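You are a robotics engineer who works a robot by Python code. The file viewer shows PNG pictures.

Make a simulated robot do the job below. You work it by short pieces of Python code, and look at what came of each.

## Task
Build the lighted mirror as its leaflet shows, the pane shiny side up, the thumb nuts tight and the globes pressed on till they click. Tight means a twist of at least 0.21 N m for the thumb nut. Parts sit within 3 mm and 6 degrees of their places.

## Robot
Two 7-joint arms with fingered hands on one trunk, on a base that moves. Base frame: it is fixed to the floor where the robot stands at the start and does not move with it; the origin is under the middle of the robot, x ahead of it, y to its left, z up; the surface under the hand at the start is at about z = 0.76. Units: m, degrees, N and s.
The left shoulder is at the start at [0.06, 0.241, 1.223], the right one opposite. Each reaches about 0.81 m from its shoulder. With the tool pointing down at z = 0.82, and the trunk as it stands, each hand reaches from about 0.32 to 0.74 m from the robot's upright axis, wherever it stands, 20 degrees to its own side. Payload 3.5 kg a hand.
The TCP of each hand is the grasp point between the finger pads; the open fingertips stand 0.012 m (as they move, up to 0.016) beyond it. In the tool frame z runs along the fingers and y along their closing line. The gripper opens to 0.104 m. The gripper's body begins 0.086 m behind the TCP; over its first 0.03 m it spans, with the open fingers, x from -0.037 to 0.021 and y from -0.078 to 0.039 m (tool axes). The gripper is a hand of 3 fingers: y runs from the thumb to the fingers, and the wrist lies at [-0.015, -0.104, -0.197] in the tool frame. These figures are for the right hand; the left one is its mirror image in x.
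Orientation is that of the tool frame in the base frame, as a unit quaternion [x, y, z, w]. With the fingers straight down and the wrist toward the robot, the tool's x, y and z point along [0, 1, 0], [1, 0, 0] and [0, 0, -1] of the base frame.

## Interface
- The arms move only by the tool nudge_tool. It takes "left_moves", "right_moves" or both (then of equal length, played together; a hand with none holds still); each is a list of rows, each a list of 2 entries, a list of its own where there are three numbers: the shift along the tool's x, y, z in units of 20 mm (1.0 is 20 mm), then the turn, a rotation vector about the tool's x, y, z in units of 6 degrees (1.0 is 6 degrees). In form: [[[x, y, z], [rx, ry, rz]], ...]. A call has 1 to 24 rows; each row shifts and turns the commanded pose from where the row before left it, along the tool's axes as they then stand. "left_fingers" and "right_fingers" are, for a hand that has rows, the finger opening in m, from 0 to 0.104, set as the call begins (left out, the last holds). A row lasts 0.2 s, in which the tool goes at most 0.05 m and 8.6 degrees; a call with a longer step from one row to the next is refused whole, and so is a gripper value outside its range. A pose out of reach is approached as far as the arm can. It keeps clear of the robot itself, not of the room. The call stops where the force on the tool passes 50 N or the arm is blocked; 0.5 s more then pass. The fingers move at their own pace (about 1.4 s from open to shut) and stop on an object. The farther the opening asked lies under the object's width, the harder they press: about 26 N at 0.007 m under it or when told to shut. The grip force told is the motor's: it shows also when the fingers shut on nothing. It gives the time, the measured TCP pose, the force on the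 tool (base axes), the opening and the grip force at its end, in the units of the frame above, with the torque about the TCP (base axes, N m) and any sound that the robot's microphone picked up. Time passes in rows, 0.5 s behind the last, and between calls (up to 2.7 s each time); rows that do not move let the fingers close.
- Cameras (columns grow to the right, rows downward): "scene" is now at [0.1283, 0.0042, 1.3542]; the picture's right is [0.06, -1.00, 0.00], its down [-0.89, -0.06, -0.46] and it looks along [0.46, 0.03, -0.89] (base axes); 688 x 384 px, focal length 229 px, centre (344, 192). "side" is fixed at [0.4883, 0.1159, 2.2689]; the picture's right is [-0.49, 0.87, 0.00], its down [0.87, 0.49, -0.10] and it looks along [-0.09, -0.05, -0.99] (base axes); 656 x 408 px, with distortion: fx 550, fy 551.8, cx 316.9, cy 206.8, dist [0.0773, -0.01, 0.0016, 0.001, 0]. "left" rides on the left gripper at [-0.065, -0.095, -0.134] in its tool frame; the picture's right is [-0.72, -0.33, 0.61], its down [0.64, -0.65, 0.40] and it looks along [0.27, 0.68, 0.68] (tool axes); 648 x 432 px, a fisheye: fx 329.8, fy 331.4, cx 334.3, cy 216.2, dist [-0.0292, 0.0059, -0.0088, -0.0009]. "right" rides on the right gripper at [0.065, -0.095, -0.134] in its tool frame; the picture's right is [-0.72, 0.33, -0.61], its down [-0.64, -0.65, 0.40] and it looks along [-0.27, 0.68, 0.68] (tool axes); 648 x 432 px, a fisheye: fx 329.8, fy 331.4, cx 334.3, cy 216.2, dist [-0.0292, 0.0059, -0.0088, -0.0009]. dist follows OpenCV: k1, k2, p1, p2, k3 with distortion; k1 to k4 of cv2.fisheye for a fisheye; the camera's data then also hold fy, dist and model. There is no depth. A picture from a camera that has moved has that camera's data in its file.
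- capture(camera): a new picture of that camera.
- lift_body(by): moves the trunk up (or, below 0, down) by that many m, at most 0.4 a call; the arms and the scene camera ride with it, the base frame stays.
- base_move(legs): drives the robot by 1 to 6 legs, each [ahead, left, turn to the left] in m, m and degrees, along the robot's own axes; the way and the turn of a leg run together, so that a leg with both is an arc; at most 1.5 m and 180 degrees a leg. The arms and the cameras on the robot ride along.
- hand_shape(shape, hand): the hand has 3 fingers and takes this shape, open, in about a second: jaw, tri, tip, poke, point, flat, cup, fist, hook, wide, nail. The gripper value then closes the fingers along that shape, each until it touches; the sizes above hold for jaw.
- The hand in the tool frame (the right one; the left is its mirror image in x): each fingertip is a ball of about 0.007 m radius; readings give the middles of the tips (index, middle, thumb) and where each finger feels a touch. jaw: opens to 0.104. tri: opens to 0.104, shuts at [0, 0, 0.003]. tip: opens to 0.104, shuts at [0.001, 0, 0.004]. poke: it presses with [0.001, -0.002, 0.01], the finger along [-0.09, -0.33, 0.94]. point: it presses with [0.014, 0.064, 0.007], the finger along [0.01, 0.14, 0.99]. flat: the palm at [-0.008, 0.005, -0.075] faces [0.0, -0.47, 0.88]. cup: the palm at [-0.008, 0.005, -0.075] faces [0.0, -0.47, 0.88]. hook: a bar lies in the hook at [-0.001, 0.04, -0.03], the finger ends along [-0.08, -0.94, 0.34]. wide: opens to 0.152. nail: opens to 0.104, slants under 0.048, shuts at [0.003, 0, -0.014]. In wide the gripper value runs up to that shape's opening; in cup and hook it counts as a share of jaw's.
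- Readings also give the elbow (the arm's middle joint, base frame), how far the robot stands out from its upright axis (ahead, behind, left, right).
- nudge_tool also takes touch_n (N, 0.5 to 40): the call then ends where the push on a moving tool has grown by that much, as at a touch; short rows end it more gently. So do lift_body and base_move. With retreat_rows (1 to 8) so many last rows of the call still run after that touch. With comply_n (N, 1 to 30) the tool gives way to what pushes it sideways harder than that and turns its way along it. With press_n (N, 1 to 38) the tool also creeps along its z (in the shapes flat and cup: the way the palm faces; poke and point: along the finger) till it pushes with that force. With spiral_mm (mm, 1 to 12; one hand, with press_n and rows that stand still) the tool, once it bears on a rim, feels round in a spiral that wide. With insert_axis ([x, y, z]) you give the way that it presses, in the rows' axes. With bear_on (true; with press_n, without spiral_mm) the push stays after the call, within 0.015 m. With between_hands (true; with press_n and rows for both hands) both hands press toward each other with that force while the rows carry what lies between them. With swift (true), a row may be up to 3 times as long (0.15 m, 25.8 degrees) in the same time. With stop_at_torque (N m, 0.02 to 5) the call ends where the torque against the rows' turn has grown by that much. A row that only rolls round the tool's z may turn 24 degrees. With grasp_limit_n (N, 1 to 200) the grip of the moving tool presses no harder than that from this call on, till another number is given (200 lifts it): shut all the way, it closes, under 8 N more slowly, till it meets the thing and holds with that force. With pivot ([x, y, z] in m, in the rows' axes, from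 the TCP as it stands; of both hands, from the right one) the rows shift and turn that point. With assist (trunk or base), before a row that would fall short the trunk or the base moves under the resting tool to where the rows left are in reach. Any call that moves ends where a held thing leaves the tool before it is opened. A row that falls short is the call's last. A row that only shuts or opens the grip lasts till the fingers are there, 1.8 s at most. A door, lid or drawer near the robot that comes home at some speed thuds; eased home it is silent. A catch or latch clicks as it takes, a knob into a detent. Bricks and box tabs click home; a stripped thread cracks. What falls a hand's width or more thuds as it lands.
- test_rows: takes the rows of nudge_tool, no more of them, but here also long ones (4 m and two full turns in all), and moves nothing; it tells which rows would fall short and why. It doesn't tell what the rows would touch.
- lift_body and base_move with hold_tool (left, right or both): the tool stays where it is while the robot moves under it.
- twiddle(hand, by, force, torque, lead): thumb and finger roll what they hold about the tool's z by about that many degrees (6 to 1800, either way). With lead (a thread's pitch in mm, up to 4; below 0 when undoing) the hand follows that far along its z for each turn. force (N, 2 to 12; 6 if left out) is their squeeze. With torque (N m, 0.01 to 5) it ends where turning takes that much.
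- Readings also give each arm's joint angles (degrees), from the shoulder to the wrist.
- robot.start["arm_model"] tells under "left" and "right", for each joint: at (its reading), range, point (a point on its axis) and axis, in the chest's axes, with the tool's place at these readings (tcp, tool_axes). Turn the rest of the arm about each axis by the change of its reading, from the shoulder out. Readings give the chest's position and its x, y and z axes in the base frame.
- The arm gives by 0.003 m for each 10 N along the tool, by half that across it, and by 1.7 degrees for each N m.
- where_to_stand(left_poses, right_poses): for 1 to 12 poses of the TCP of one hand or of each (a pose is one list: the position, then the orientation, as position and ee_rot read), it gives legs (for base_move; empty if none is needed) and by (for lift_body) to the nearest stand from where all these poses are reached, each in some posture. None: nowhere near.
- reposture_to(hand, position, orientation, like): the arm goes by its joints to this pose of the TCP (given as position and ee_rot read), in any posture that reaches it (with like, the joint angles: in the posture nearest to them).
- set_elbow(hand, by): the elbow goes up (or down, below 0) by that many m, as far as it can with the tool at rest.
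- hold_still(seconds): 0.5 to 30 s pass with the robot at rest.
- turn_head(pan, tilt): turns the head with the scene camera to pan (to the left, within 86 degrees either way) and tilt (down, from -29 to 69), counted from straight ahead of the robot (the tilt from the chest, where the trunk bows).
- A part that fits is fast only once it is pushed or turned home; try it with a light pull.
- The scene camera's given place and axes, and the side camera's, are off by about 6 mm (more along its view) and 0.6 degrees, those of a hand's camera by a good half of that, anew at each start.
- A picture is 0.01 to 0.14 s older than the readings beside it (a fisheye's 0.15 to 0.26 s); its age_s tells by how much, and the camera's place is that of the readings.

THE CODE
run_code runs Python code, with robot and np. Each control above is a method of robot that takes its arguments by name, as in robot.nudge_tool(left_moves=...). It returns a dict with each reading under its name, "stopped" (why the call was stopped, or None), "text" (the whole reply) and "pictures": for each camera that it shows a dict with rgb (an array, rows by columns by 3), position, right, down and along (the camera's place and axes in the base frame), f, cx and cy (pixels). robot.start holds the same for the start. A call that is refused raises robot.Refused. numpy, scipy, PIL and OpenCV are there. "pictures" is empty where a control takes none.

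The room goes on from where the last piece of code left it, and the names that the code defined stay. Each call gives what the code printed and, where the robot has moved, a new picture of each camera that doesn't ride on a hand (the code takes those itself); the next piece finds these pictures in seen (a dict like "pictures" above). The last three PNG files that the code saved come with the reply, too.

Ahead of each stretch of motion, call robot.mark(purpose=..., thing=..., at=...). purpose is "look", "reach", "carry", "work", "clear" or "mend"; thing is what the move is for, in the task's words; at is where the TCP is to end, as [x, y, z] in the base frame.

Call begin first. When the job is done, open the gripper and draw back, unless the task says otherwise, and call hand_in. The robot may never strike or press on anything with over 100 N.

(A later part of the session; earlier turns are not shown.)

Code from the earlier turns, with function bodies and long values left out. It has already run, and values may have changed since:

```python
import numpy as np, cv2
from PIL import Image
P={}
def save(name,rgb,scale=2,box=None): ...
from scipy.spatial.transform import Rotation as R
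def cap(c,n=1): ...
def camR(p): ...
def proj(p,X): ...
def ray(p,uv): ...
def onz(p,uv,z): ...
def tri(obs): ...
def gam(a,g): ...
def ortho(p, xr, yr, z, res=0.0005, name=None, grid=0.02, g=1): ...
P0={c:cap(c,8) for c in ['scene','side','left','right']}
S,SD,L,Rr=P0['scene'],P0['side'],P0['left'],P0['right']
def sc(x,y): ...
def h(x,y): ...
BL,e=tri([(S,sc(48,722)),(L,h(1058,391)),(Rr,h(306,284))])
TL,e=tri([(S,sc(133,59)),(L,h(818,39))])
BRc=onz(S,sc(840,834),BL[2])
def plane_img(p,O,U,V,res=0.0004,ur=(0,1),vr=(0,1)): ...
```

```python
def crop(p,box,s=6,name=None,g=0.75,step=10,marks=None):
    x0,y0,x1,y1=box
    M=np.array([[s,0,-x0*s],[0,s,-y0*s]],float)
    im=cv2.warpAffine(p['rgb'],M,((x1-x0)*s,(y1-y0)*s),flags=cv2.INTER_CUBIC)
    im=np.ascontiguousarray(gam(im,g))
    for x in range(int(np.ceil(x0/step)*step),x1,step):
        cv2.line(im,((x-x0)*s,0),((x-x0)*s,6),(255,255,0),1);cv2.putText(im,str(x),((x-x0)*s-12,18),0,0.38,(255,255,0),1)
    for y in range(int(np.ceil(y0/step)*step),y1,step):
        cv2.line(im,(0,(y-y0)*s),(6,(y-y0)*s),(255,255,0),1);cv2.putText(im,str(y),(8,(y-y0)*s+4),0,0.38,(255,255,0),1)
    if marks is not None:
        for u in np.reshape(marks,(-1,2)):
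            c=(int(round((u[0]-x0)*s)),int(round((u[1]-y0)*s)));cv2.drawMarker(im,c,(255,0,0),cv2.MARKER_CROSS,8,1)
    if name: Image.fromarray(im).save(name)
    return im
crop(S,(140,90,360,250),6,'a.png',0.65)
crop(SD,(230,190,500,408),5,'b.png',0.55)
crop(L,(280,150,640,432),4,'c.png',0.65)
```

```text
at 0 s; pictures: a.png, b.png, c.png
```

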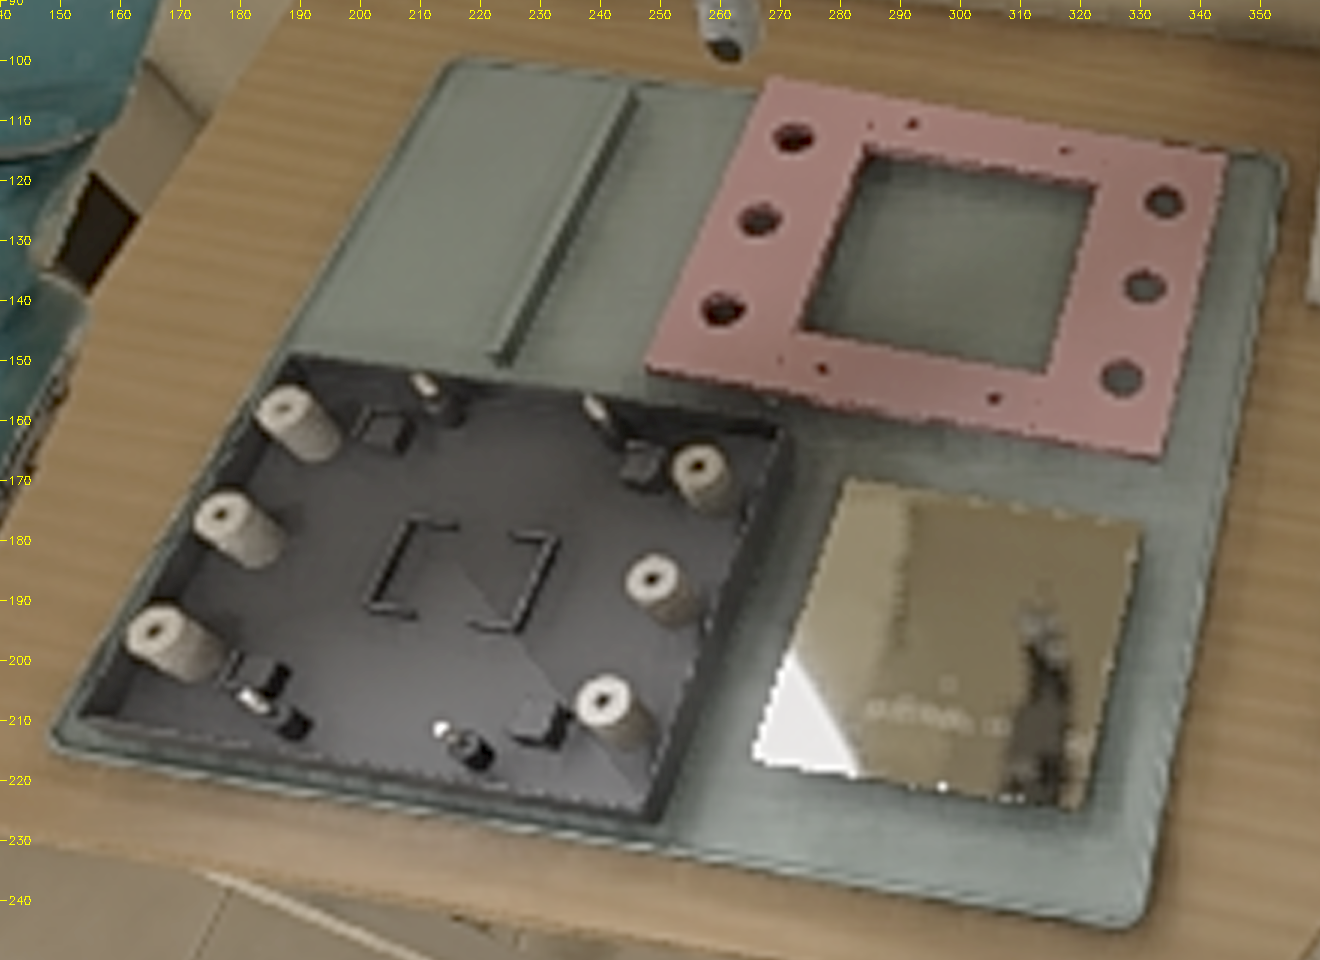

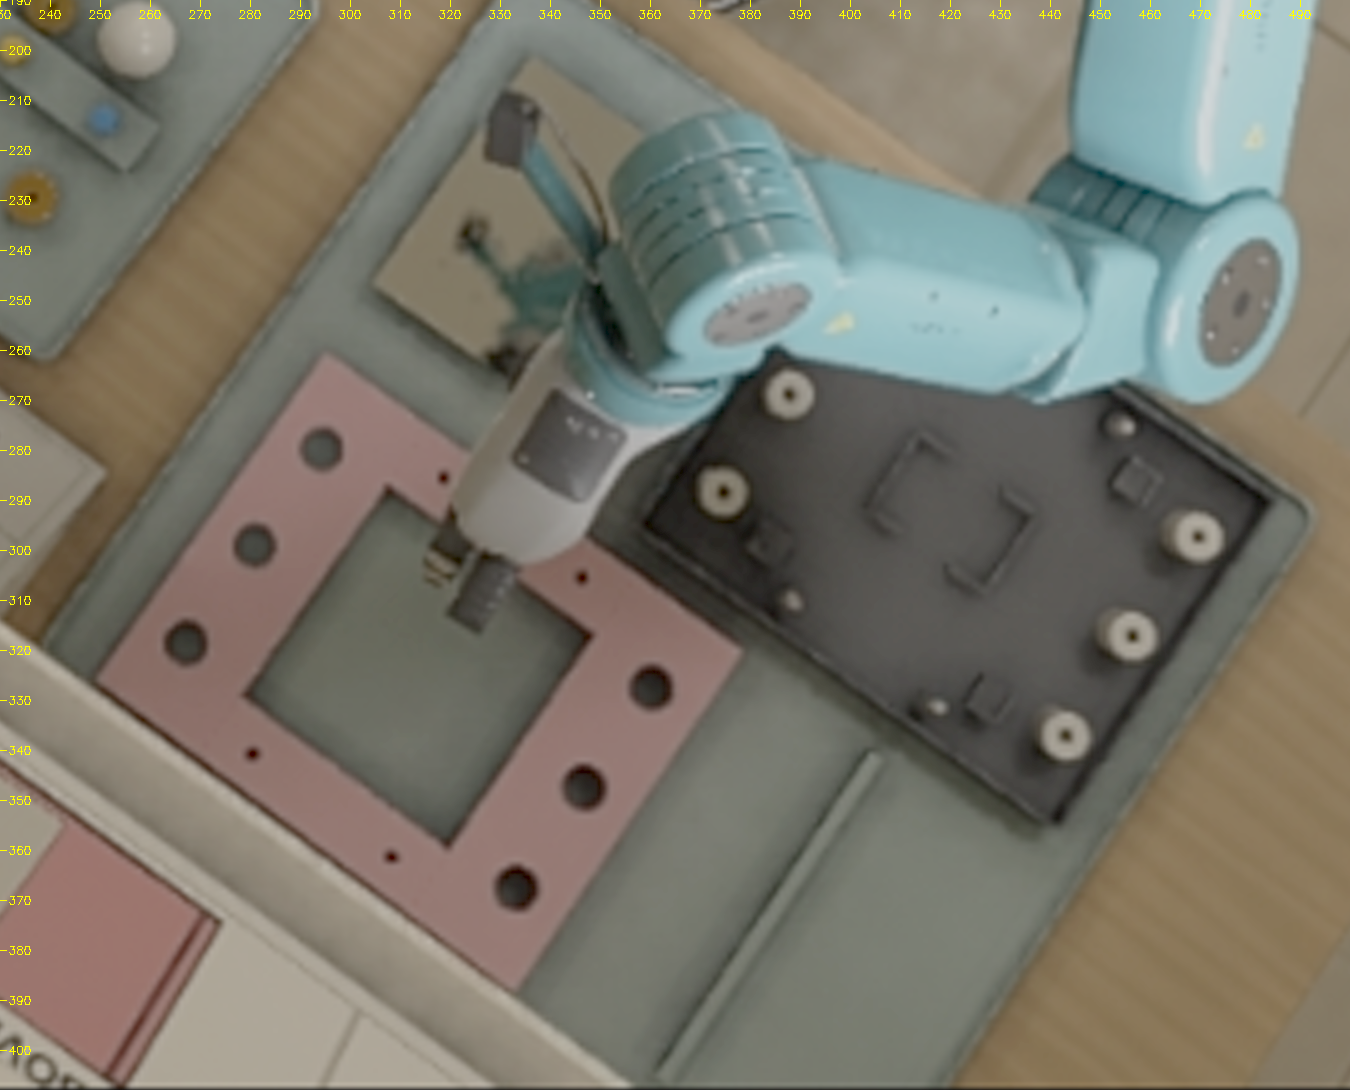

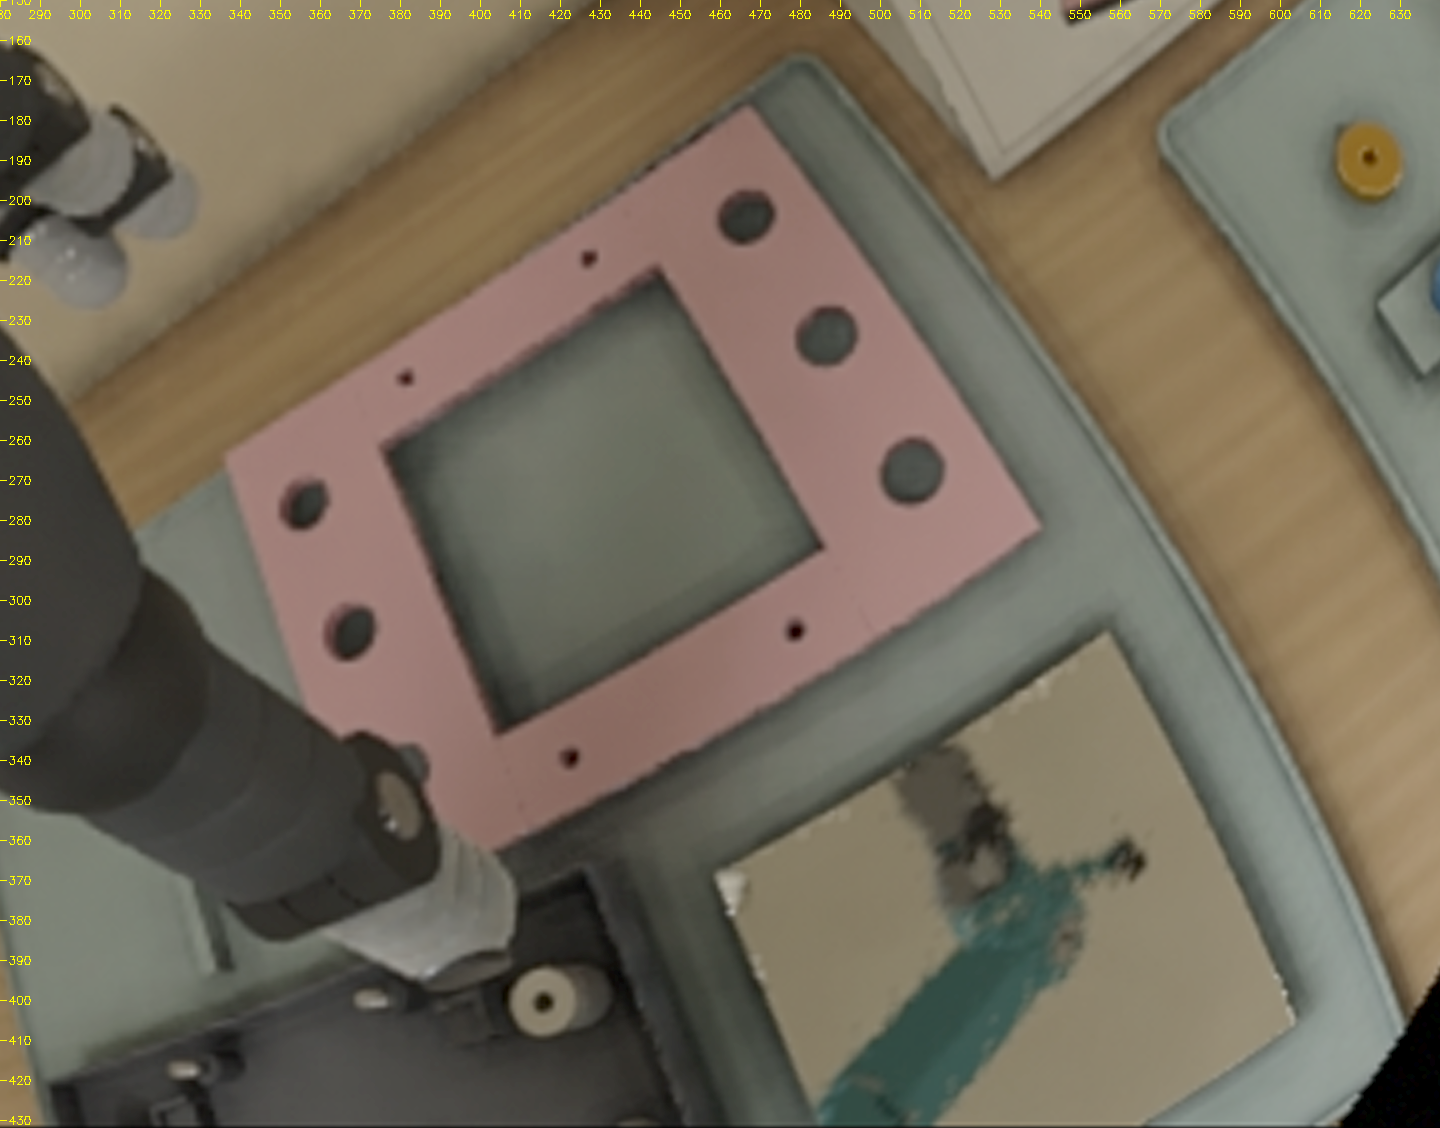

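```python
crop(S,(350,135,530,250),7,'a.png',0.65)
crop(SD,(110,90,310,280),6,'b.png',0.55)
crop(Rr,(0,160,400,432),3,'c.png',0.65,step=20)
```

```text
at 0 s; pictures: a.png, b.png, c.png
```

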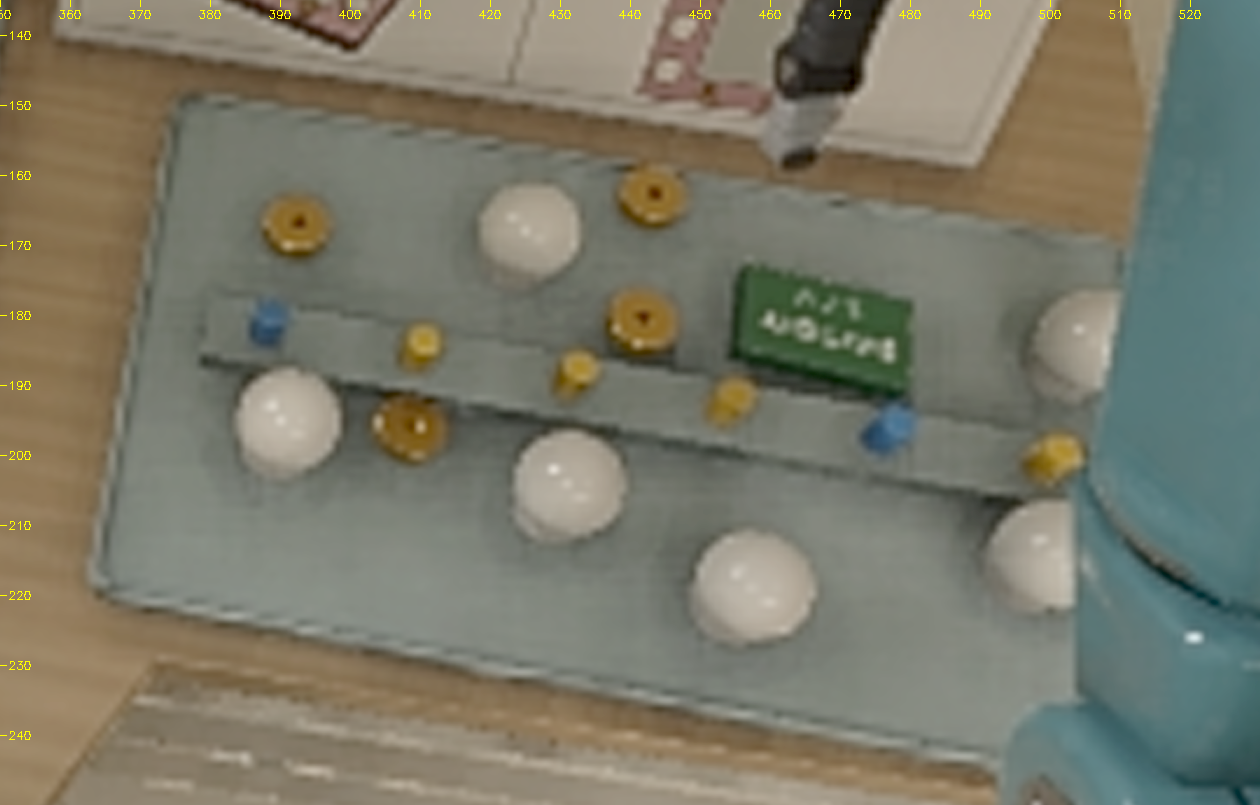

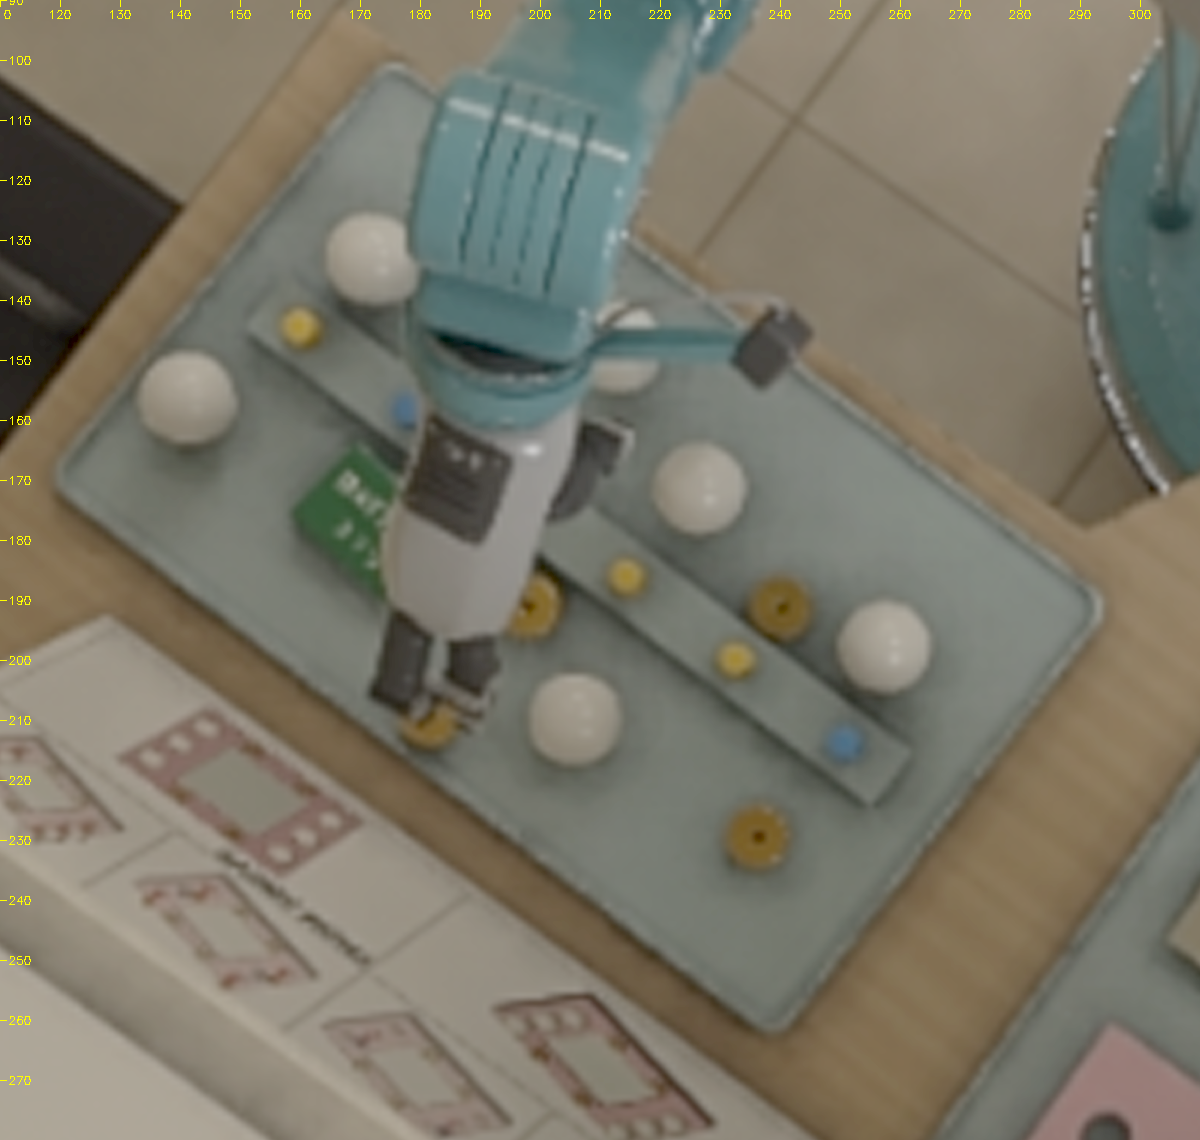

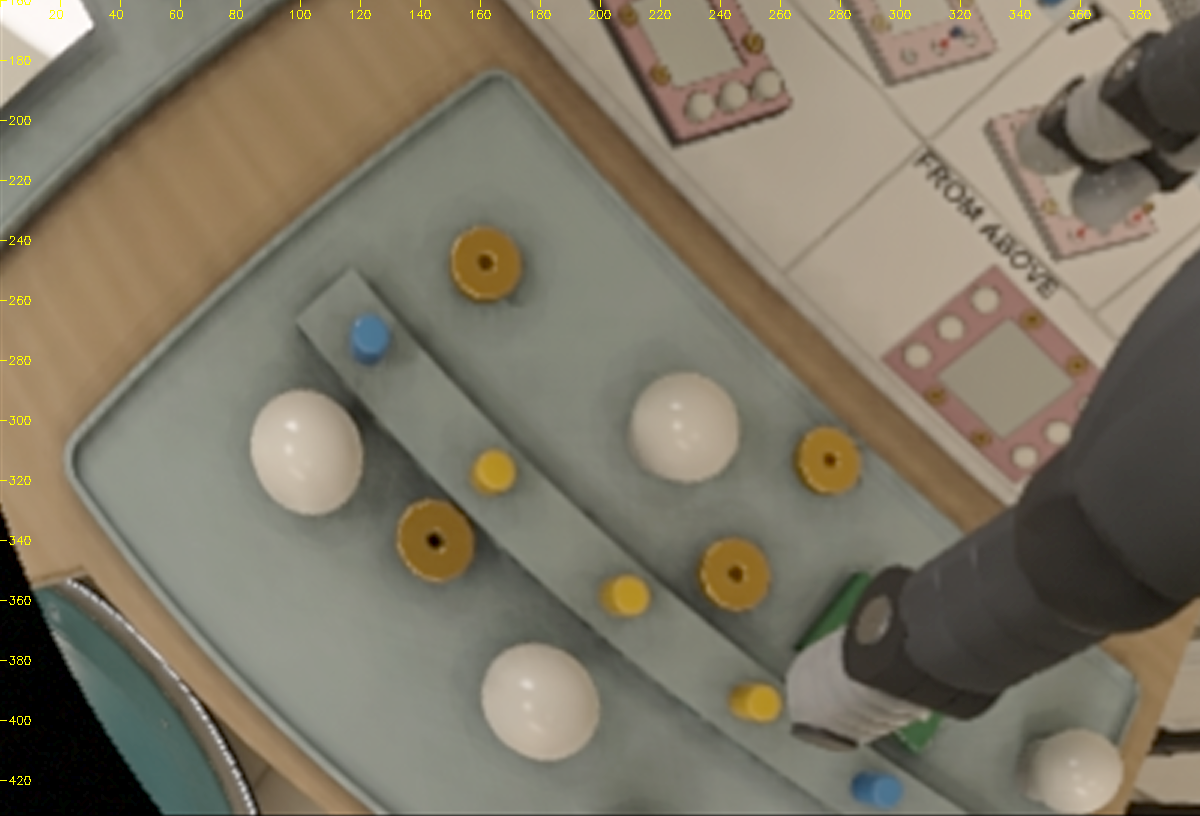

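```python
from scipy.optimize import least_squares
from scipy.sparse import lil_matrix
IM={};OBS=[]
def addim(name,cam,p): IM[name]=(cam,p)
def addobs(name,d,o=(0,0),s=1,sig=0.4):
    for k,v in d.items():
        OBS[:]=[x for x in OBS if not (x[0]==name and x[1]==k)]
        OBS.append((name,k,np.array(o,float)+np.array(v[:2],float)/s,v[2] if len(v)>2 else sig))
for c in P0: addim(c+'0',c,P0[c])
addobs('scene0',dict(Ffl=(768,75,.7),Ffr=(1228,154,.7),Fnr=(1162,457,.7),Fnl=(645,369,.7),HL3=(793,137),HL2=(759,219),HL1=(722,309),HR3=(1165,201),HR2=(1145,286),HR1=(1123,378),hfl=(912,124),hfr=(1065,150),hnl=(822,369),hnr=(994,398),SL3=(283,408),SL2=(220,514),SL1=(154,631),SR3=(697,466),SR2=(652,579),SR1=(602,700),Pfl=(845,478,.6),Pfr=(1143,523,.6),Pnr=(1083,811,.6),Pnl=(751,760,.6),Wnr=(1047,372,.7),Wnl=(800,328,.7),Wfl=(866,148,.7),Wfr=(1097,187,.7)),(140,90),6,.3)
addobs('side0',dict(Fnr=(326,351,.5),Fnl=(742,651,.5),Ffr=(95,680,.5),HR1=(321,449),HR2=(255,545),HR3=(186,642),HL1=(651,687),HL2=(584,787),HL3=(516,888),hnr=(443,477),hnl=(582,577),hfr=(253,754),hfl=(391,856),Wnr=(388,486,.5),Wnl=(593,634,.5),Wfl=(447,848,.5),Wfr=(243,694,.5),SR2=(789,394),SR3=(723,492),SL1=(1198,537),SL2=(1132,636),SL3=(1066,735),Pnr=(532,55,.5),Pfr=(372,284,.5)),(230,190),5,.25)
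addobs('left0',dict(Ffr=(751,104),Fnr=(1043,525),Ffl=(225,457),HR3=(746,217),HR2=(827,336),HR1=(912,471),HL3=(304,504),HL2=(350,632),hfr=(589,259),hfl=(405,378),hnr=(795,630),hnl=(570,757),Wfr=(659,264),Wnr=(825,546),Wnl=(497,736),Wfl=(380,446),SR3=(543,1002),Pfr=(1108,630),Pnr=(1297,1020),Pfl=(714,873),N1=(1369,157)),(280,150),4)
addobs('right0',dict(Fnr=(121,305,1),Ffr=(349,168,1),HR1=(151,239),HR2=(222,199),HR3=(288,165),hnr=(85,196),hfr=(273,103),hfl=(226,42),hnl=(48,120),HL3=(176,14),HL2=(117,36),Pfr=(63,340)),(-.25,-.25),2,.5)
addobs('right0',dict(N1=(485,262),N2=(434,540),N3=(735,573),N4=(829,460),B1=(370,331),Y1=(495,469),Y2=(629,596),Y3=(762,703),B2=(886,791),G1=(306,452),G2=(684,427),G3=(540,701),G6=(1078,770)),(0,160),3,.5)
addobs('scene0',dict(N1=(299,221),N2=(411,425),N3=(643,317),N4=(654,192),B1=(270,313),Y1=(423,341),Y2=(579,368),Y3=(737,393),B2=(898,420),Y4=(1064,450),G1=(289,421),G2=(530,231),G3=(570,485),G4=(755,585)),(350,135),7,.35)
addobs('side0',dict(N1=(758,836),N2=(782,607),N3=(529,606),B1=(844,744),Y1=(735,660),Y2=(626,577),Y4=(299,326),G1=(884,646),G2=(574,720),G3=(700,488),G5=(372,259),G6=(187,398)),(110,90),6,.3)
CAMS=['scene','side','left','right']
CC={c:np.zeros(6) for c in CAMS}; IC={}
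def corr(p,c,extra=None):
    v=CC[c] if isinstance(c,str) else c
    if extra is not None: v=v+extra
    M=camR(p);q=dict(p)
    q['position']=p['position']+M.T@v[:3]
    M2=R.from_rotvec(v[3:]).as_matrix().T@M
    q['right'],q['down'],q['along']=M2
    return q
def cim(n): return corr(IM[n][1],IM[n][0],IC.get(n))
PT={}
PRI=[]  # functions of PT -> residual list
def BA(verbose=True):
    cnt={}
    for o in OBS: cnt.setdefault(o[1],[]).append(o)
    names=[k for k in cnt if len(cnt[k])>1]
    X0=np.array([tri([(cim(o[0]),o[2]) for o in cnt[k]])[0] for k in names])
    ims=[n for n in IM if any(o[0]==n and o[1] in names for o in OBS)]
    idx={k:i for i,k in enumerate(names)}
    by={n:[o for o in OBS if o[0]==n and o[1] in idx] for n in ims}
    arr={n:(np.array([idx[o[1]] for o in by[n]]),np.array([o[2] for o in by[n]]),np.array([o[3] for o in by[n]])) for n in ims}
    sg={'scene':[.004,.004,.007]+[.007]*3,'side':[.004,.004,.008]+[.007]*3,'left':[.0025,.0025,.004]+[.004]*3,'right':[.0025,.0025,.004]+[.004]*3}
    si={'scene':[.0007]*3+[.001]*3,'side':[1e-5]*6,'left':[.0005]*3+[.0012]*3,'right':[.0005]*3+[.0012]*3}
    n1=24+6*len(ims)
    def f(x,det=False):
        X=x[n1:].reshape(-1,3);r=[];D={}
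        for j,n in enumerate(ims):
            c,p=IM[n];k=CAMS.index(c);e=x[24+6*j:30+6*j]
            q=corr(p,x[6*k:6*k+6],e);i,uv,s=arr[n]
            d=proj(q,X[i])-uv;D[n]=d
            z=(d/s[:,None]).ravel()
            r.append(np.sign(z)*np.sqrt(2*4*(np.sqrt(1+z*z/4)-1)));r.append(e/si[c])
        for k,c in enumerate(CAMS): r.append(x[6*k:6*k+6]/sg[c])
        if PRI:
            pt={k:X[i] for k,i in idx.items()}
            for g in PRI: r.append(np.ravel(g(pt)))
        return D if det else np.concatenate(r)
    x0=np.concatenate([CC[c] for c in CAMS]+[IC.get(n,np.zeros(6)) for n in ims]+[X0.ravel()])
    s=least_squares(f,x0,x_scale=0.001,max_nfev=15)
    x=s.x;C=np.linalg.inv(s.jac.T@s.jac);sd=np.sqrt(np.diag(C))
    for k,c in enumerate(CAMS): CC[c]=x[6*k:6*k+6]
    for j,n in enumerate(ims): IC[n]=x[24+6*j:30+6*j]
    for k,i in idx.items(): PT[k]=x[n1+3*i:n1+3*i+3]
    global PSD; PSD={k:sd[n1+3*i:n1+3*i+3] for k,i in idx.items()}
    if verbose:
        print('cost',round(2*s.cost,1),'dof',len(s.fun)-len(x))
        for k,c in enumerate(CAMS): print(c,np.round(CC[c][:3]*1e3,1),np.round(np.degrees(CC[c][3:]),2),'sd',np.round(sd[6*k:6*k+3]*1e3,1),np.round(np.degrees(sd[6*k+3:6*k+6]),2))
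        for n,d in f(x,True).items():
            print(n,'rms %.2f'%np.sqrt((d**2).mean()),np.round(IC[n][:3]*1e3,1),np.round(np.degrees(IC[n][3:]),2),[(o[1],np.round(e,1).tolist()) for o,e in zip(by[n],d) if np.abs(e).max()>3*o[3]])
def show(keys=None):
    for k in (keys or sorted(PT)):
        if k in PT: print(k,np.round(PT[k],4),np.round(PSD[k]*1e3,1))
np.set_printoptions(suppress=True,linewidth=170)
BA();show()
```

```text
cost 32.5 dof 120
scene [-0.6 -3.7 -9.8] [-0.16 -0.08 -0.09] sd [2.4 2.7 2.8] [0.22 0.19 0.17]
side [0.3 0.6 3.9] [-0.12  0.02 -0.19] sd [3.6 3.7 7. ] [0.16 0.16 0.15]
left [ 0.4  2.2 -0.7] [0.05 0.09 0.16] sd [1.9 1.9 2.6] [0.18 0.18 0.16]
right [1.1 0.5 3.4] [0.15 0.1  0.02] sd [1.9 1.9 2.8] [0.18 0.19 0.16]
scene0 rms 0.18 [-0.  -0.1 -0.1] [-0. -0. -0.] []
side0 rms 0.12 [0. 0. 0.] [-0.  0. -0.] []
left0 rms 0.12 [ 0.   0.1 -0. ] [0.   0.01 0.01] []
right0 rms 0.23 [0.  0.  0.1] [0.01 0.01 0.  ] []
B1 [ 0.4629 -0.1003  0.7999] [2.6 2.1 4.4]
B2 [ 0.4286 -0.3443  0.8022] [2.8 3.8 5.5]
Ffl [0.7387 0.3062 0.8055] [10.3  6.6 12.5]
Ffr [0.7185 0.0425 0.7817] [3.9 2.3 4.7]
Fnl [0.5375 0.3303 0.7944] [3.2 3.4 5.7]
Fnr [0.5111 0.0624 0.7805] [2.8 2.1 4.6]
G1 [ 0.4159 -0.1072  0.7965] [2.5 2.1 4.5]
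G2 [ 0.5126 -0.211   0.7947] [2.9 2.5 4.6]
G3 [ 0.3954 -0.2156  0.7953] [2.5 2.5 4.8]
G6 [ 0.4737 -0.4335  0.7989] [2.9 3.8 4.8]
HL1 [0.5768 0.2978 0.797 ] [3.1 3.  4.6]
HL2 [0.6383 0.2919 0.7975] [3.4 3.  4.4]
HL3 [0.6999 0.286  0.7971] [3.7 3.  4.4]
HR1 [0.5566 0.0866 0.7829] [2.9 2.2 4.3]
HR2 [0.6177 0.0807 0.7827] [3.2 2.2 4.3]
HR3 [0.6789 0.0747 0.7832] [3.5 2.2 4.4]
N1 [ 0.517  -0.1156  0.786 ] [2.8 2.2 4.3]
N2 [ 0.4227 -0.1586  0.7844] [2.5 2.3 4.8]
N3 [ 0.4786 -0.2573  0.7867] [2.8 2.8 4.8]
N4 [ 0.5406 -0.2693  0.7885] [4.4 3.7 7.6]
Pfl [0.4821 0.2156 0.7898] [2.9 2.9 6.4]
Pfr [0.4667 0.0665 0.7884] [2.6 2.1 4.2]
Pnr [0.3183 0.0806 0.7889] [2.4 2.1 5.2]
SL1 [0.3685 0.5047 0.8096] [2.7 4.1 4.8]
SL2 [0.4299 0.4984 0.8107] [2.8 4.1 4.7]
SL3 [0.491  0.4922 0.8104] [3.  4.1 4.7]
SR2 [0.4092 0.2863 0.8108] [2.6 2.9 4.5]
SR3 [0.4707 0.2806 0.8117] [2.7 2.8 4.3]
Wfl [0.7006 0.246  0.7936] [3.9 2.9 4.9]
Wfr [0.6871 0.1132 0.7857] [3.8 2.4 5.1]
Wnl [0.5683 0.2586 0.7948] [3.2 2.9 5.2]
Wnr [0.5556 0.1263 0.784 ] [3.2 2.3 5.7]
Y1 [ 0.4544 -0.162   0.7982] [2.6 2.3 4.6]
Y2 [ 0.4459 -0.2238  0.7976] [2.6 2.6 4.8]
Y3 [ 0.4371 -0.284   0.8009] [2.8 3.2 5.5]
Y4 [ 0.4208 -0.4073  0.7999] [2.7 3.6 4.9]
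hfl [0.7188 0.2223 0.7935] [3.7 2.7 4.4]
hfr [0.7103 0.134  0.7871] [3.7 2.4 4.4]
hnl [0.5458 0.2394 0.7929] [2.9 2.7 4.3]
hnr [0.5372 0.1504 0.7868] [2.9 2.3 4.3]
at 0 s; pictures: none, as the robot has not moved
```

```python
def Rdown(yaw):  # tool y heading = yaw (deg), z down
    c,s=np.cos(np.radians(yaw)),np.sin(np.radians(yaw))
    return np.array([[-s,c,0],[c,s,0],[0,0,-1.]])
def pose(p,yaw): return list(map(float,p))+R.from_matrix(Rdown(yaw)).as_quat().tolist()
print(pose([0,0,0],0))
AM=robot.start['arm_model']
def FK(hand,q,full=False):
    m=AM[hand];Rm=np.eye(3);t=np.zeros(3);pts=[]
    for i in range(7):
        a=np.array(m['axis'][i]);a=a/np.linalg.norm(a);p=np.array(m['point'][i])
        pts.append(Rm@p+t)
        Ri=R.from_rotvec(a*np.radians(q[i]-m['at'][i])).as_matrix()
        t=t+Rm@(p-Ri@p);Rm=Rm@Ri
    T=Rm@np.array(m['tcp'])+t;Ro=Rm@np.array(m['tool_axes']).T
    return (T,Ro,pts) if full else (T,Ro)
rp=[pose([0.474,-0.433,0.80],-30),pose([0.42,-0.407,0.80],-30),pose([0.54,-0.27,0.78],-10),pose([0.475,-0.33,0.78],-12),pose([0.42,0.392,0.785],-5.6),pose([0.491,0.492,0.83],50),pose([0.3685,0.505,0.83],55),pose([0.347,0.292,0.83],40),pose([0.542,0.195,0.79],-5.6),pose([0.334,0.40,0.80],-5.6),pose([0.393,0.148,0.775],-5.6)]
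r=robot.where_to_stand(right_poses=rp);print(r)
r=robot.where_to_stand(right_poses=rp,left_poses=[pose([0.42,0.47,0.82],-10)]);print(r)
for uv in [(620,20),(560,0),(655,60),(350,190),(292,130),(413,150)]: print(uv,onz(cim('side0'),uv,0),onz(cim('side0'),uv,0.3))
for uv in [(328,162),(293,178),(543,312)]: print(uv,onz(cim('side0'),uv,0.765))
```

```text
[0.0, 0.0, 0.0, 0.7071067811865475, 0.7071067811865475, 0.0, 0.0]
{'stopped': None, 'text': 'legs: [[-0.075, 0.0, 0.0], [0.0, 0.0, 60.0]]\nby: -0.1', 'legs': [[-0.075, 0.0, 0.0], [0.0, 0.0, 60.0]], 'by': -0.1, 'pictures': {}}
{'stopped': None, 'text': 'legs: [[-0.15, 0.225, 0.0], [0.0, 0.0, 15.0]]\nby: -0.3', 'legs': [[-0.15, 0.225, 0.0], [0.0, 0.0, 15.0]], 'by': -0.3, 'pictures': {}}
(620, 20) [-1.01373902  0.71509083  0.        ] [-0.81478815  0.63578319  0.3       ]
(560, 0) [-0.97434397  0.46117229  0.        ] [-0.78061099  0.41549632  0.3       ]
(655, 60) [-0.92905567  0.91537499  0.        ] [-0.74132116  0.8095396   0.3       ]
(350, 190) [0.15922715 0.089075   0.        ] [0.20281794 0.09268354 0.3       ]
(292, 130) [ 0.05878999 -0.24610171  0.        ] [ 0.11568375 -0.19809881  0.3       ]
(413, 150) [-0.1165233  0.2352444  0.       ] [-0.03640919  0.21949271  0.3       ]
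(328, 162) [0.23255969 0.00742739 0.765     ]
(293, 178) [ 0.31894529 -0.05451566  0.765     ]
(543, 312) [0.30227936 0.69984355 0.765     ]
at 0 s; pictures: scene, side
```

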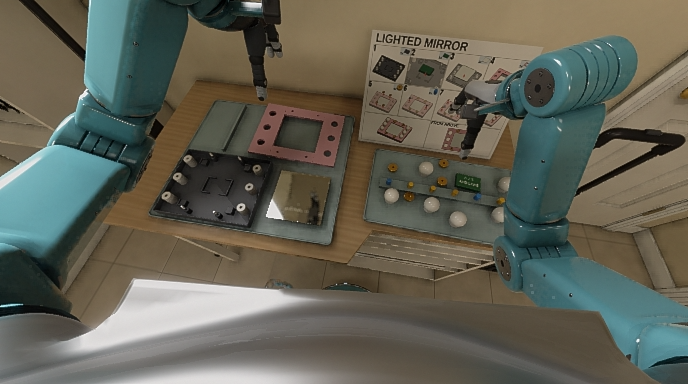

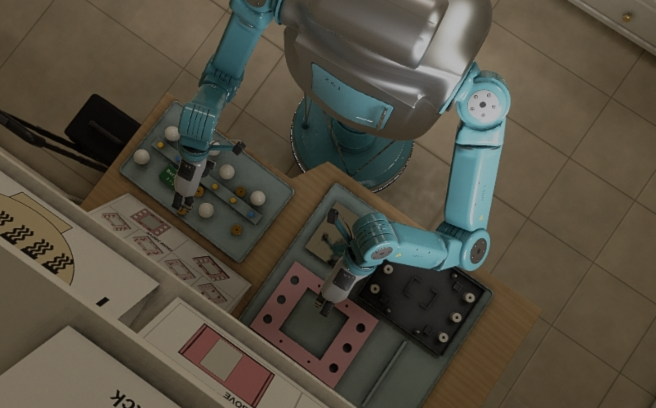

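```python
def chest_of(stand):
    x,y,hd,dz=stand[:4]; pitch=stand[4] if len(stand)>4 else 6.47
    Rz=R.from_euler('z',hd,degrees=True).as_matrix()
    return np.array([x,y,0])+Rz@np.array([0.0406,0,1.225+dz]),Rz@R.from_euler('y',pitch,degrees=True).as_matrix()
# analytic-ish IK: spherical shoulder and wrist, swivel scanned
def rot(a,t):
    a=a/np.linalg.norm(a);K=np.array([[0,-a[2],a[1]],[a[2],0,-a[0]],[-a[1],a[0],0]])
    return np.eye(3)+np.sin(t)*K+(1-np.cos(t))*K@K
def sub1(w,u,v):
    u=u-w*(w@u);v=v-w*(w@v);return np.arctan2(w@np.cross(u,v),u@v)
def dec3(w1,w2,w3,M):
    q=M@w3;p=w3;d=w1@w2
    al=(d*(w2@p)-w1@q)/(d*d-1);be=(d*(w1@q)-w2@p)/(d*d-1);cr=np.cross(w1,w2)
    g2=(1-al*al-be*be-2*al*be*d)/(cr@cr)
    if g2<0: return []
    out=[]
    for s in (1,-1):
        c=al*w1+be*w2+s*np.sqrt(g2)*cr
        t2=sub1(w2,p,c);t1=sub1(w1,c,q)
        N=(rot(w1,t1)@rot(w2,t2)).T@M
        u=np.cross(w3,w2);t3=sub1(w3,u,N@u);out.append(np.degrees([t1,t2,t3]))
    return out
KM={}
for hnd in AM:
    m=AM[hnd];A=[np.array(a)/np.linalg.norm(a) for a in m['axis']];Pp=np.array(m['point'])
    T0=np.array(m['tool_axes']).T
    KM[hnd]=dict(A=A,S=Pp[1],E=Pp[3],W=Pp[5],T0=T0,w=T0.T@(Pp[5]-m['tcp']),at=np.array(m['at']),rg=np.array(m['range']))
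    print(KM[hnd]['w'],np.linalg.norm(Pp[3]-Pp[1]),np.linalg.norm(Pp[5]-Pp[3]))
def IKall(hand,p,Ro,chest,ns=36):
    k=KM[hand];c,Rc=chest;p=Rc.T@(np.asarray(p)-c);Ro=Rc.T@Ro
    W=p+Ro@k['w'];S_,E,W0,A=k['S'],k['E'],k['W'],k['A'];D=np.linalg.norm(W-S_)
    ts=np.radians(np.linspace(k['rg'][3][0]+10,k['rg'][3][1],40)-k['at'][3])
    if 'tab' not in k: k['tab']=np.array([np.linalg.norm(E+rot(A[3],t)@(W0-E)-S_) for t in ts])
    ds=k['tab']
    if D>ds.max() or D<ds.min(): return []
    t4=np.interp(D,ds[::-1],ts[::-1]);R4=rot(A[3],t4);W1=E+R4@(W0-E)
    u=(W1-S_)/np.linalg.norm(W1-S_);v=(W-S_)/D;ax=np.cross(u,v)
    R0=rot(ax,np.arccos(np.clip(u@v,-1,1)));out=[]
    for ph in np.linspace(-np.pi,np.pi,ns,endpoint=False):
        M=rot(v,ph)@R0
        for a in dec3(A[0],A[1],A[2],M):
            qa=(a+k['at'][:3]+180)%360-180
            if np.any(qa<k['rg'][:3,0]) or np.any(qa>k['rg'][:3,1]): continue
            for b in dec3(A[4],A[5],A[6],(M@R4).T@Ro@k['T0'].T):
                q=np.r_[qa,np.degrees(t4)+k['at'][3],(b+k['at'][4:]+180)%360-180]
                mg=np.minimum(q-k['rg'][:,0],k['rg'][:,1]-q).min()
                if mg>0: out.append((mg,q,c+Rc@(S_+M@(E-S_)),S_+M@(E-S_)))
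    return out
def best(hand,p,Ro,chest,ns=36):
    o=[x for x in IKall(hand,p,Ro,chest,ns) if x[1][5]<0 and x[2][2]>0.87 and x[3][2]<0.03 and abs(x[1][2])<110 and (abs(x[3][1])>0.2 or x[3][0]>0.24)]
    return max(o,key=lambda x:x[0]) if o else None
o=best('right',[0.4704,-0.2055,1.0],Rdown(0),chest_of((0,0,0,0)),72);print(o)
need=[([0.474,-0.433,0.80],[-60,-30]),([0.42,-0.407,0.87],[-50,-20]),([0.54,-0.27,0.78],[-30,0]),([0.475,-0.33,0.78],[-12]),([0.42,0.392,0.785],[-5.6]),([0.42,0.392,0.87],[-5.6]),([0.491,0.492,0.87],[30,55]),([0.3685,0.505,0.87],[30,55]),([0.347,0.292,0.87],[10,40]),([0.542,0.195,0.79],[-5.6]),([0.334,0.40,0.87],[-5.6]),([0.393,0.148,0.86],[-5.6])]
import itertools,time
t=time.time();res=[]
for x,y,hd,dz in itertools.product([-0.12,-0.05,0.02],[0,0.1,0.2],[15,30,45,60],[0,-0.1]):
    ch=chest_of((x,y,hd,dz));ms=[]
    for p,ys in need:
        ms.append(max([(lambda o:o[0] if o else -1)(best('right',p,Rdown(yw),ch,24)) for yw in ys]))
        if ms[-1]<0: break
    res.append((min(ms),(x,y,hd,dz),np.round(ms)))
res.sort(key=lambda r:-r[0]-0.01*len(r[2]))
for r in res[:15]: print(r)
print(time.time()-t)
```

```text
[ 0.01501842 -0.1044837  -0.19721304] 0.3029524550156344 0.2798498704662913
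[-0.01508062 -0.10448823 -0.19721454] 0.30296278649365505 0.27983446892761443
(np.float64(16.1252469410297), array([ 93.5088563 ,  56.30011361, -92.09434638, 127.87475306,  49.99896895, -76.99959889,  76.74017584]), array([ 0.25139644, -0.47547982,  1.21183634]), array([ 0.2109372 , -0.47547982,  0.01067334]))
(np.float64(17.228460017696875), (-0.12, 0.2, 30, 0), array([40., 46., 61., 59., 34., 31., 29., 34., 23., 52., 21., 17.]))
(np.float64(16.14032257800308), (-0.12, 0.1, 45, 0), array([52., 41., 53., 46., 36., 30., 31., 38., 24., 47., 21., 16.]))
(np.float64(9.31165288384176), (-0.05, 0.2, 15, -0.1), array([55., 40., 62., 51., 18., 18., 11., 14., 18., 39., 12.,  9.]))
(np.float64(7.650282236875242), (-0.12, 0, 60, -0.1), array([42., 31., 40., 32., 31., 17., 33., 47., 21., 35.,  8.,  8.]))
(np.float64(7.404419383538752), (-0.05, 0, 60, 0), array([45., 25., 32., 21., 33., 24., 45., 40., 22., 34., 17.,  7.]))
(np.float64(7.321271505635394), (-0.05, 0.1, 45, 0), array([44., 36., 42., 35., 30., 22., 40., 36., 16., 36., 14.,  7.]))
(np.float64(7.241022965400219), (0.02, 0.2, 15, 0), array([57., 41., 58., 50., 14., 14., 14., 11., 17., 36.,  7.,  8.]))
(np.float64(6.596373940218001), (-0.12, 0.2, 45, 0), array([29., 45., 56., 53., 29., 20., 58., 50., 12., 49.,  9.,  7.]))
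(np.float64(6.184124327635288), (-0.05, 0.2, 30, 0), array([55., 42., 56., 51., 29., 22., 36., 33., 12., 42., 13.,  6.]))
(np.float64(6.06575991429159), (-0.12, 0.2, 30, -0.1), array([54., 47., 52., 46., 30., 16., 35., 37., 16., 42.,  6.,  8.]))
(np.float64(5.768515031314223), (-0.12, 0.1, 60, 0), array([43., 38., 48., 41., 29., 20., 66., 55., 15., 47., 10.,  6.]))
(np.float64(5.5923571175901685), (-0.12, 0.1, 45, -0.1), array([41., 39., 44., 41., 29., 15., 40., 41., 16., 37.,  6.,  7.]))
(np.float64(5.50835254819259), (0.02, 0.1, 30, 0), array([42., 30., 40., 35., 11., 14., 13.,  9., 24., 29.,  6., 13.]))
(np.float64(4.569387188762633), (-0.05, 0.1, 30, -0.1), array([43., 28., 40., 33., 18., 19., 11., 14., 23., 37., 11.,  5.]))
(np.float64(3.2124699446590057), (-0.05, 0.2, 15, 0), array([61., 49., 69., 64., 14., 17.,  3., 12., 25., 46., 12., 18.]))
37.2392783164978
at 0 s; pictures: none, as the robot has not moved
```

```python
from scipy.spatial.transform import Slerp
ST=dict(robot.start)
def upd(r):
    global ST
    if 'right_position' in r: ST=r
    return r
def cur(hand): return np.array(ST[hand+'_position']),R.from_quat(ST[hand+'_ee_rot']).as_matrix()
def yaw_of(Rm): return np.degrees(np.arctan2(Rm[1,1],Rm[0,1]))
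def rep(r,hand='right'):
    p,Rm=cur(hand)
    print('t',r['time_s'],'stop:',r['stopped'],'|',hand,np.round(p,4),'yaw %.1f'%yaw_of(Rm),'zax',np.round(Rm[:,2],3),'F',r[hand+'_force'],'M',r[hand+'_moment'],'w',r[hand+'_grip_width'],'gf',r[hand+'_gripper_force'])
    print('   tips',r[hand+'_fingertips'],'q',r[hand+'_joint angles'])
    known=('time_s','left_','right_','trunk travel','robot x','stands out','chest ','head pan')
    for l in r['text'].split('\n'):
        if not l.startswith(known) or ('touch' in l) or 'mean' in l: print('   >',l)
def path(p0,R0,wps,v=0.04,w=7.5,blend=0.04,n=None,ease=True):
    ps=[np.array(p0,float)]+[np.array(x[0],float) for x in wps]
    Rs=[R0]+[Rdown(x[1]) if np.isscalar(x[1]) else x[1] for x in wps]
    # 6d polyline (position, rotation vector relative to R0 unwrapped piecewise)
    seg=[max(np.linalg.norm(ps[i+1]-ps[i]),np.degrees((R.from_matrix(Rs[i].T@Rs[i+1])).magnitude())*v/w,1e-5) for i in range(len(wps))]
    s=np.r_[0,np.cumsum(seg)];N=1200;u=np.linspace(0,s[-1],N)
    Pd=np.stack([np.interp(u,s,[p[k] for p in ps]) for k in range(3)],1)
    Q=Slerp(s,R.from_matrix(Rs))(np.clip(u,0,s[-1])).as_quat()
    for i in range(1,N):
        if Q[i]@Q[i-1]<0: Q[i]=-Q[i]
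    D=np.c_[Pd,Q]
    if len(wps)>1 and blend>0:
        k=int(min(N//2-1,blend/s[-1]*N))
        if k>1:
            Dp=np.r_[2*D[0]-D[k:0:-1],D,2*D[-1]-D[-2:-k-2:-1]];ker=np.hanning(2*k+1);ker/=ker.sum()
            D=np.stack([np.convolve(Dp[:,j],ker,'valid') for j in range(7)],1)
    Pd=D[:,:3];Rd=R.from_quat(D[:,3:])
    ds=np.maximum(np.linalg.norm(np.diff(Pd,axis=0),axis=1),np.degrees((Rd[:-1].inv()*Rd[1:]).magnitude())*v/w)
    cs=np.r_[0,np.cumsum(ds+1e-12)];Ltot=cs[-1]
    def prof(n):
        if not ease or n<3: return np.ones(n)
        return np.array([min(1,(i+1)/2.5,(n-i)/3.2) for i in range(n)])
    if n is None:
        n=1
        while prof(n).sum()*v/prof(n).max()<Ltot: n+=1
    f=np.cumsum(prof(n));f=f/f[-1]*Ltot
    ii=np.interp(f,cs,np.arange(N))
    out=[]
    for x in ii:
        i=min(int(x),N-2);a=x-i;d=D[i]*(1-a)+D[i+1]*a
        out.append((d[:3],R.from_quat(d[3:]).as_matrix()))
    return out
def torows(p0,R0,poses):
    rows=[];p,Rm=p0,R0
    for q,Rq in poses:
        rows.append([(Rm.T@(q-p)/0.02).round(5).tolist(),(np.degrees(R.from_matrix(Rm.T@Rq).as_rotvec())/6).round(5).tolist()]);p,Rm=q,Rq
    return rows
Z=[[0,0,0],[0,0,0]]
def plan(hand,wps,**k):
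    p0,R0=cur(hand);return torows(p0,R0,path(p0,R0,wps,**k))
def test(hand,wps,**k):
    rows=plan(hand,wps,**k);print(len(rows),robot.test_rows(**{hand+'_moves':rows})['text'])
def go(hand,wps,f=None,still=0,pk={},**kw):
    rows=plan(hand,wps,**pk)+[Z]*still
    assert len(rows)<=24,len(rows)
    a={hand+'_moves':rows}
    if f is not None: a[hand+'_fingers']=f
    r=upd(robot.nudge_tool(**a,**kw));rep(r,hand);return r
def rows_(hand,rows,f=None,**kw):
    a={hand+'_moves':rows}
    if f is not None: a[hand+'_fingers']=f
    r=upd(robot.nudge_tool(**a,**kw));rep(r,hand);return r
def mark(p,t,at): robot.mark(purpose=p,thing=t,at=[float(x) for x in at])
def snap(name,cam,n=4):
    addim(name,cam,cap(cam,n));return cim(name)
s0=cim('scene0');d0=cim('side0')
for z in (0.785,):
    print([np.round(onz(s0,np.array([350,135])+np.array(u)/7,z),4) for u in [(742,264),(912,298),(907,383),(738,345)]])
    print([np.round(onz(d0,np.array([110,90])+np.array(u)/6,z),4) for u in [(357,443),(292,515)]])
test('right',[([0.472,-0.322,0.87],-12)])
```

```text
[array([ 0.5084, -0.3033,  0.785 ]), array([ 0.4961, -0.3719,  0.785 ]), array([ 0.4551, -0.3617,  0.785 ]), array([ 0.4685, -0.2956,  0.785 ])]
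[array([ 0.4531, -0.3624,  0.785 ]), array([ 0.4956, -0.3707,  0.785 ])]
7 every row is in reach
right fingertips at the last pose, as now bent (base frame): [[0.53, -0.329, 0.867], [0.528, -0.346, 0.866], [0.415, -0.31, 0.868]]
at 0 s; pictures: scene, side
```

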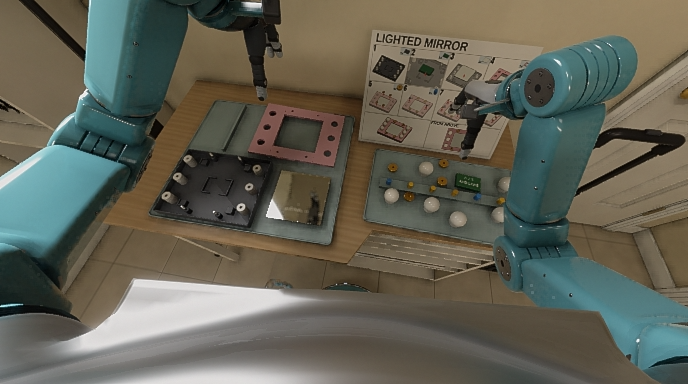

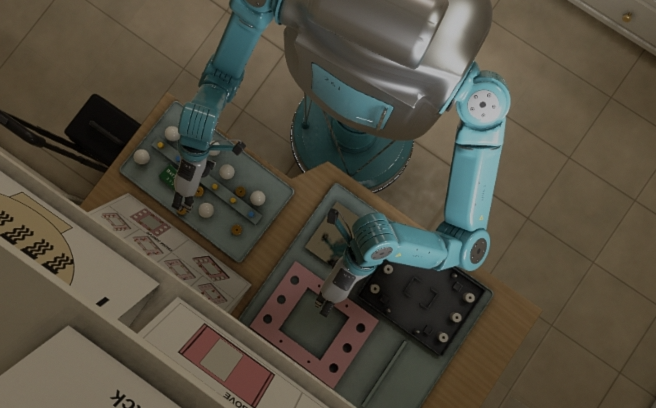

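```python
mark('reach','battery',[0.482,-0.333,0.78])
r=go('right',[([0.482,-0.333,0.84],-11)],f=0.06)
print(r['text'])
p=snap('right1','right');snap('scene1','scene');snap('side1','side')
crop(p,(0,0,648,432),2,'a.png',0.75,step=40,marks=proj(p,[PT[k] for k in PT if k[0] in 'NBYG']))
crop(p,(200,220,440,420),5,'b.png',0.7)
```

```text
t 2.0 stop: None | right [ 0.4822 -0.334   0.8389] yaw -10.9 zax [ 0.001  0.006 -1.   ] F [0.1, 0.3, 0.5] M [-0.02, 0.03, -0.02] w 0.059 gf 0.2
   tips [[0.0059, 0.0361, 0.0046], [-0.0107, 0.0373, 0.0028], [0.0002, -0.0375, 0.0025]] q [11.2, 19.3, 2.7, 110.9, 11.6, -79.3, 14.7]
   > right joints allow a turn about the tool's z of: [190.0, -200.0]
time_s: 2.0
left_position: [0.5066, 0.1687, 1.0911]
left_ee_rot: [0.707, 0.707, 0.0, 0.0]
left_force: [0.1, -0.3, 0.4]
left_moment: [0.0, -0.01, -0.01]
left_grip_width: 0.1035
left_gripper_force: 0.0
left_shape: jaw
left_fingertips: [[-0.0057, 0.0574, 0.0034], [0.0111, 0.0594, 0.004], [0.0005, -0.0588, 0.0023]]
left_joint angles: [64.1, 26.9, -34.7, 117.2, 37.2, -115.1, 46.7]
left_elbow: [0.3057, 0.3629, 1.0927]
right_position: [0.4822, -0.334, 0.8389]
right_ee_rot: [0.771, 0.637, 0.002, -0.002]
right_force: [0.1, 0.3, 0.5]
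right_moment: [-0.02, 0.03, -0.02]
right_grip_width: 0.059
right_gripper_force: 0.2
right_shape: jaw
right_fingertips: [[0.0059, 0.0361, 0.0046], [-0.0107, 0.0373, 0.0028], [0.0002, -0.0375, 0.0025]]
right_joint angles: [11.2, 19.3, 2.7, 110.9, 11.6, -79.3, 14.7]
right_elbow: [0.1127, -0.3425, 0.9438]
right joints allow a turn about the tool's z of: [190.0, -200.0]
trunk travel left (down, up): [-0.319, 0.435]
robot x, y, heading: [-0.0003, -0.0007, -0.0]
stands out: [0.582, 0.24, 0.435, 0.4]
chest position: [0.0403, 0.0009, 1.225]
chest axes: [[0.9936, 0.0, -0.1128], [0.0, 1.0, 0.0], [0.1128, 0.0, 0.9936]]
head pan, tilt: [3.7, 62.8]
at 2 s; pictures: scene, side, a.png, b.png
```

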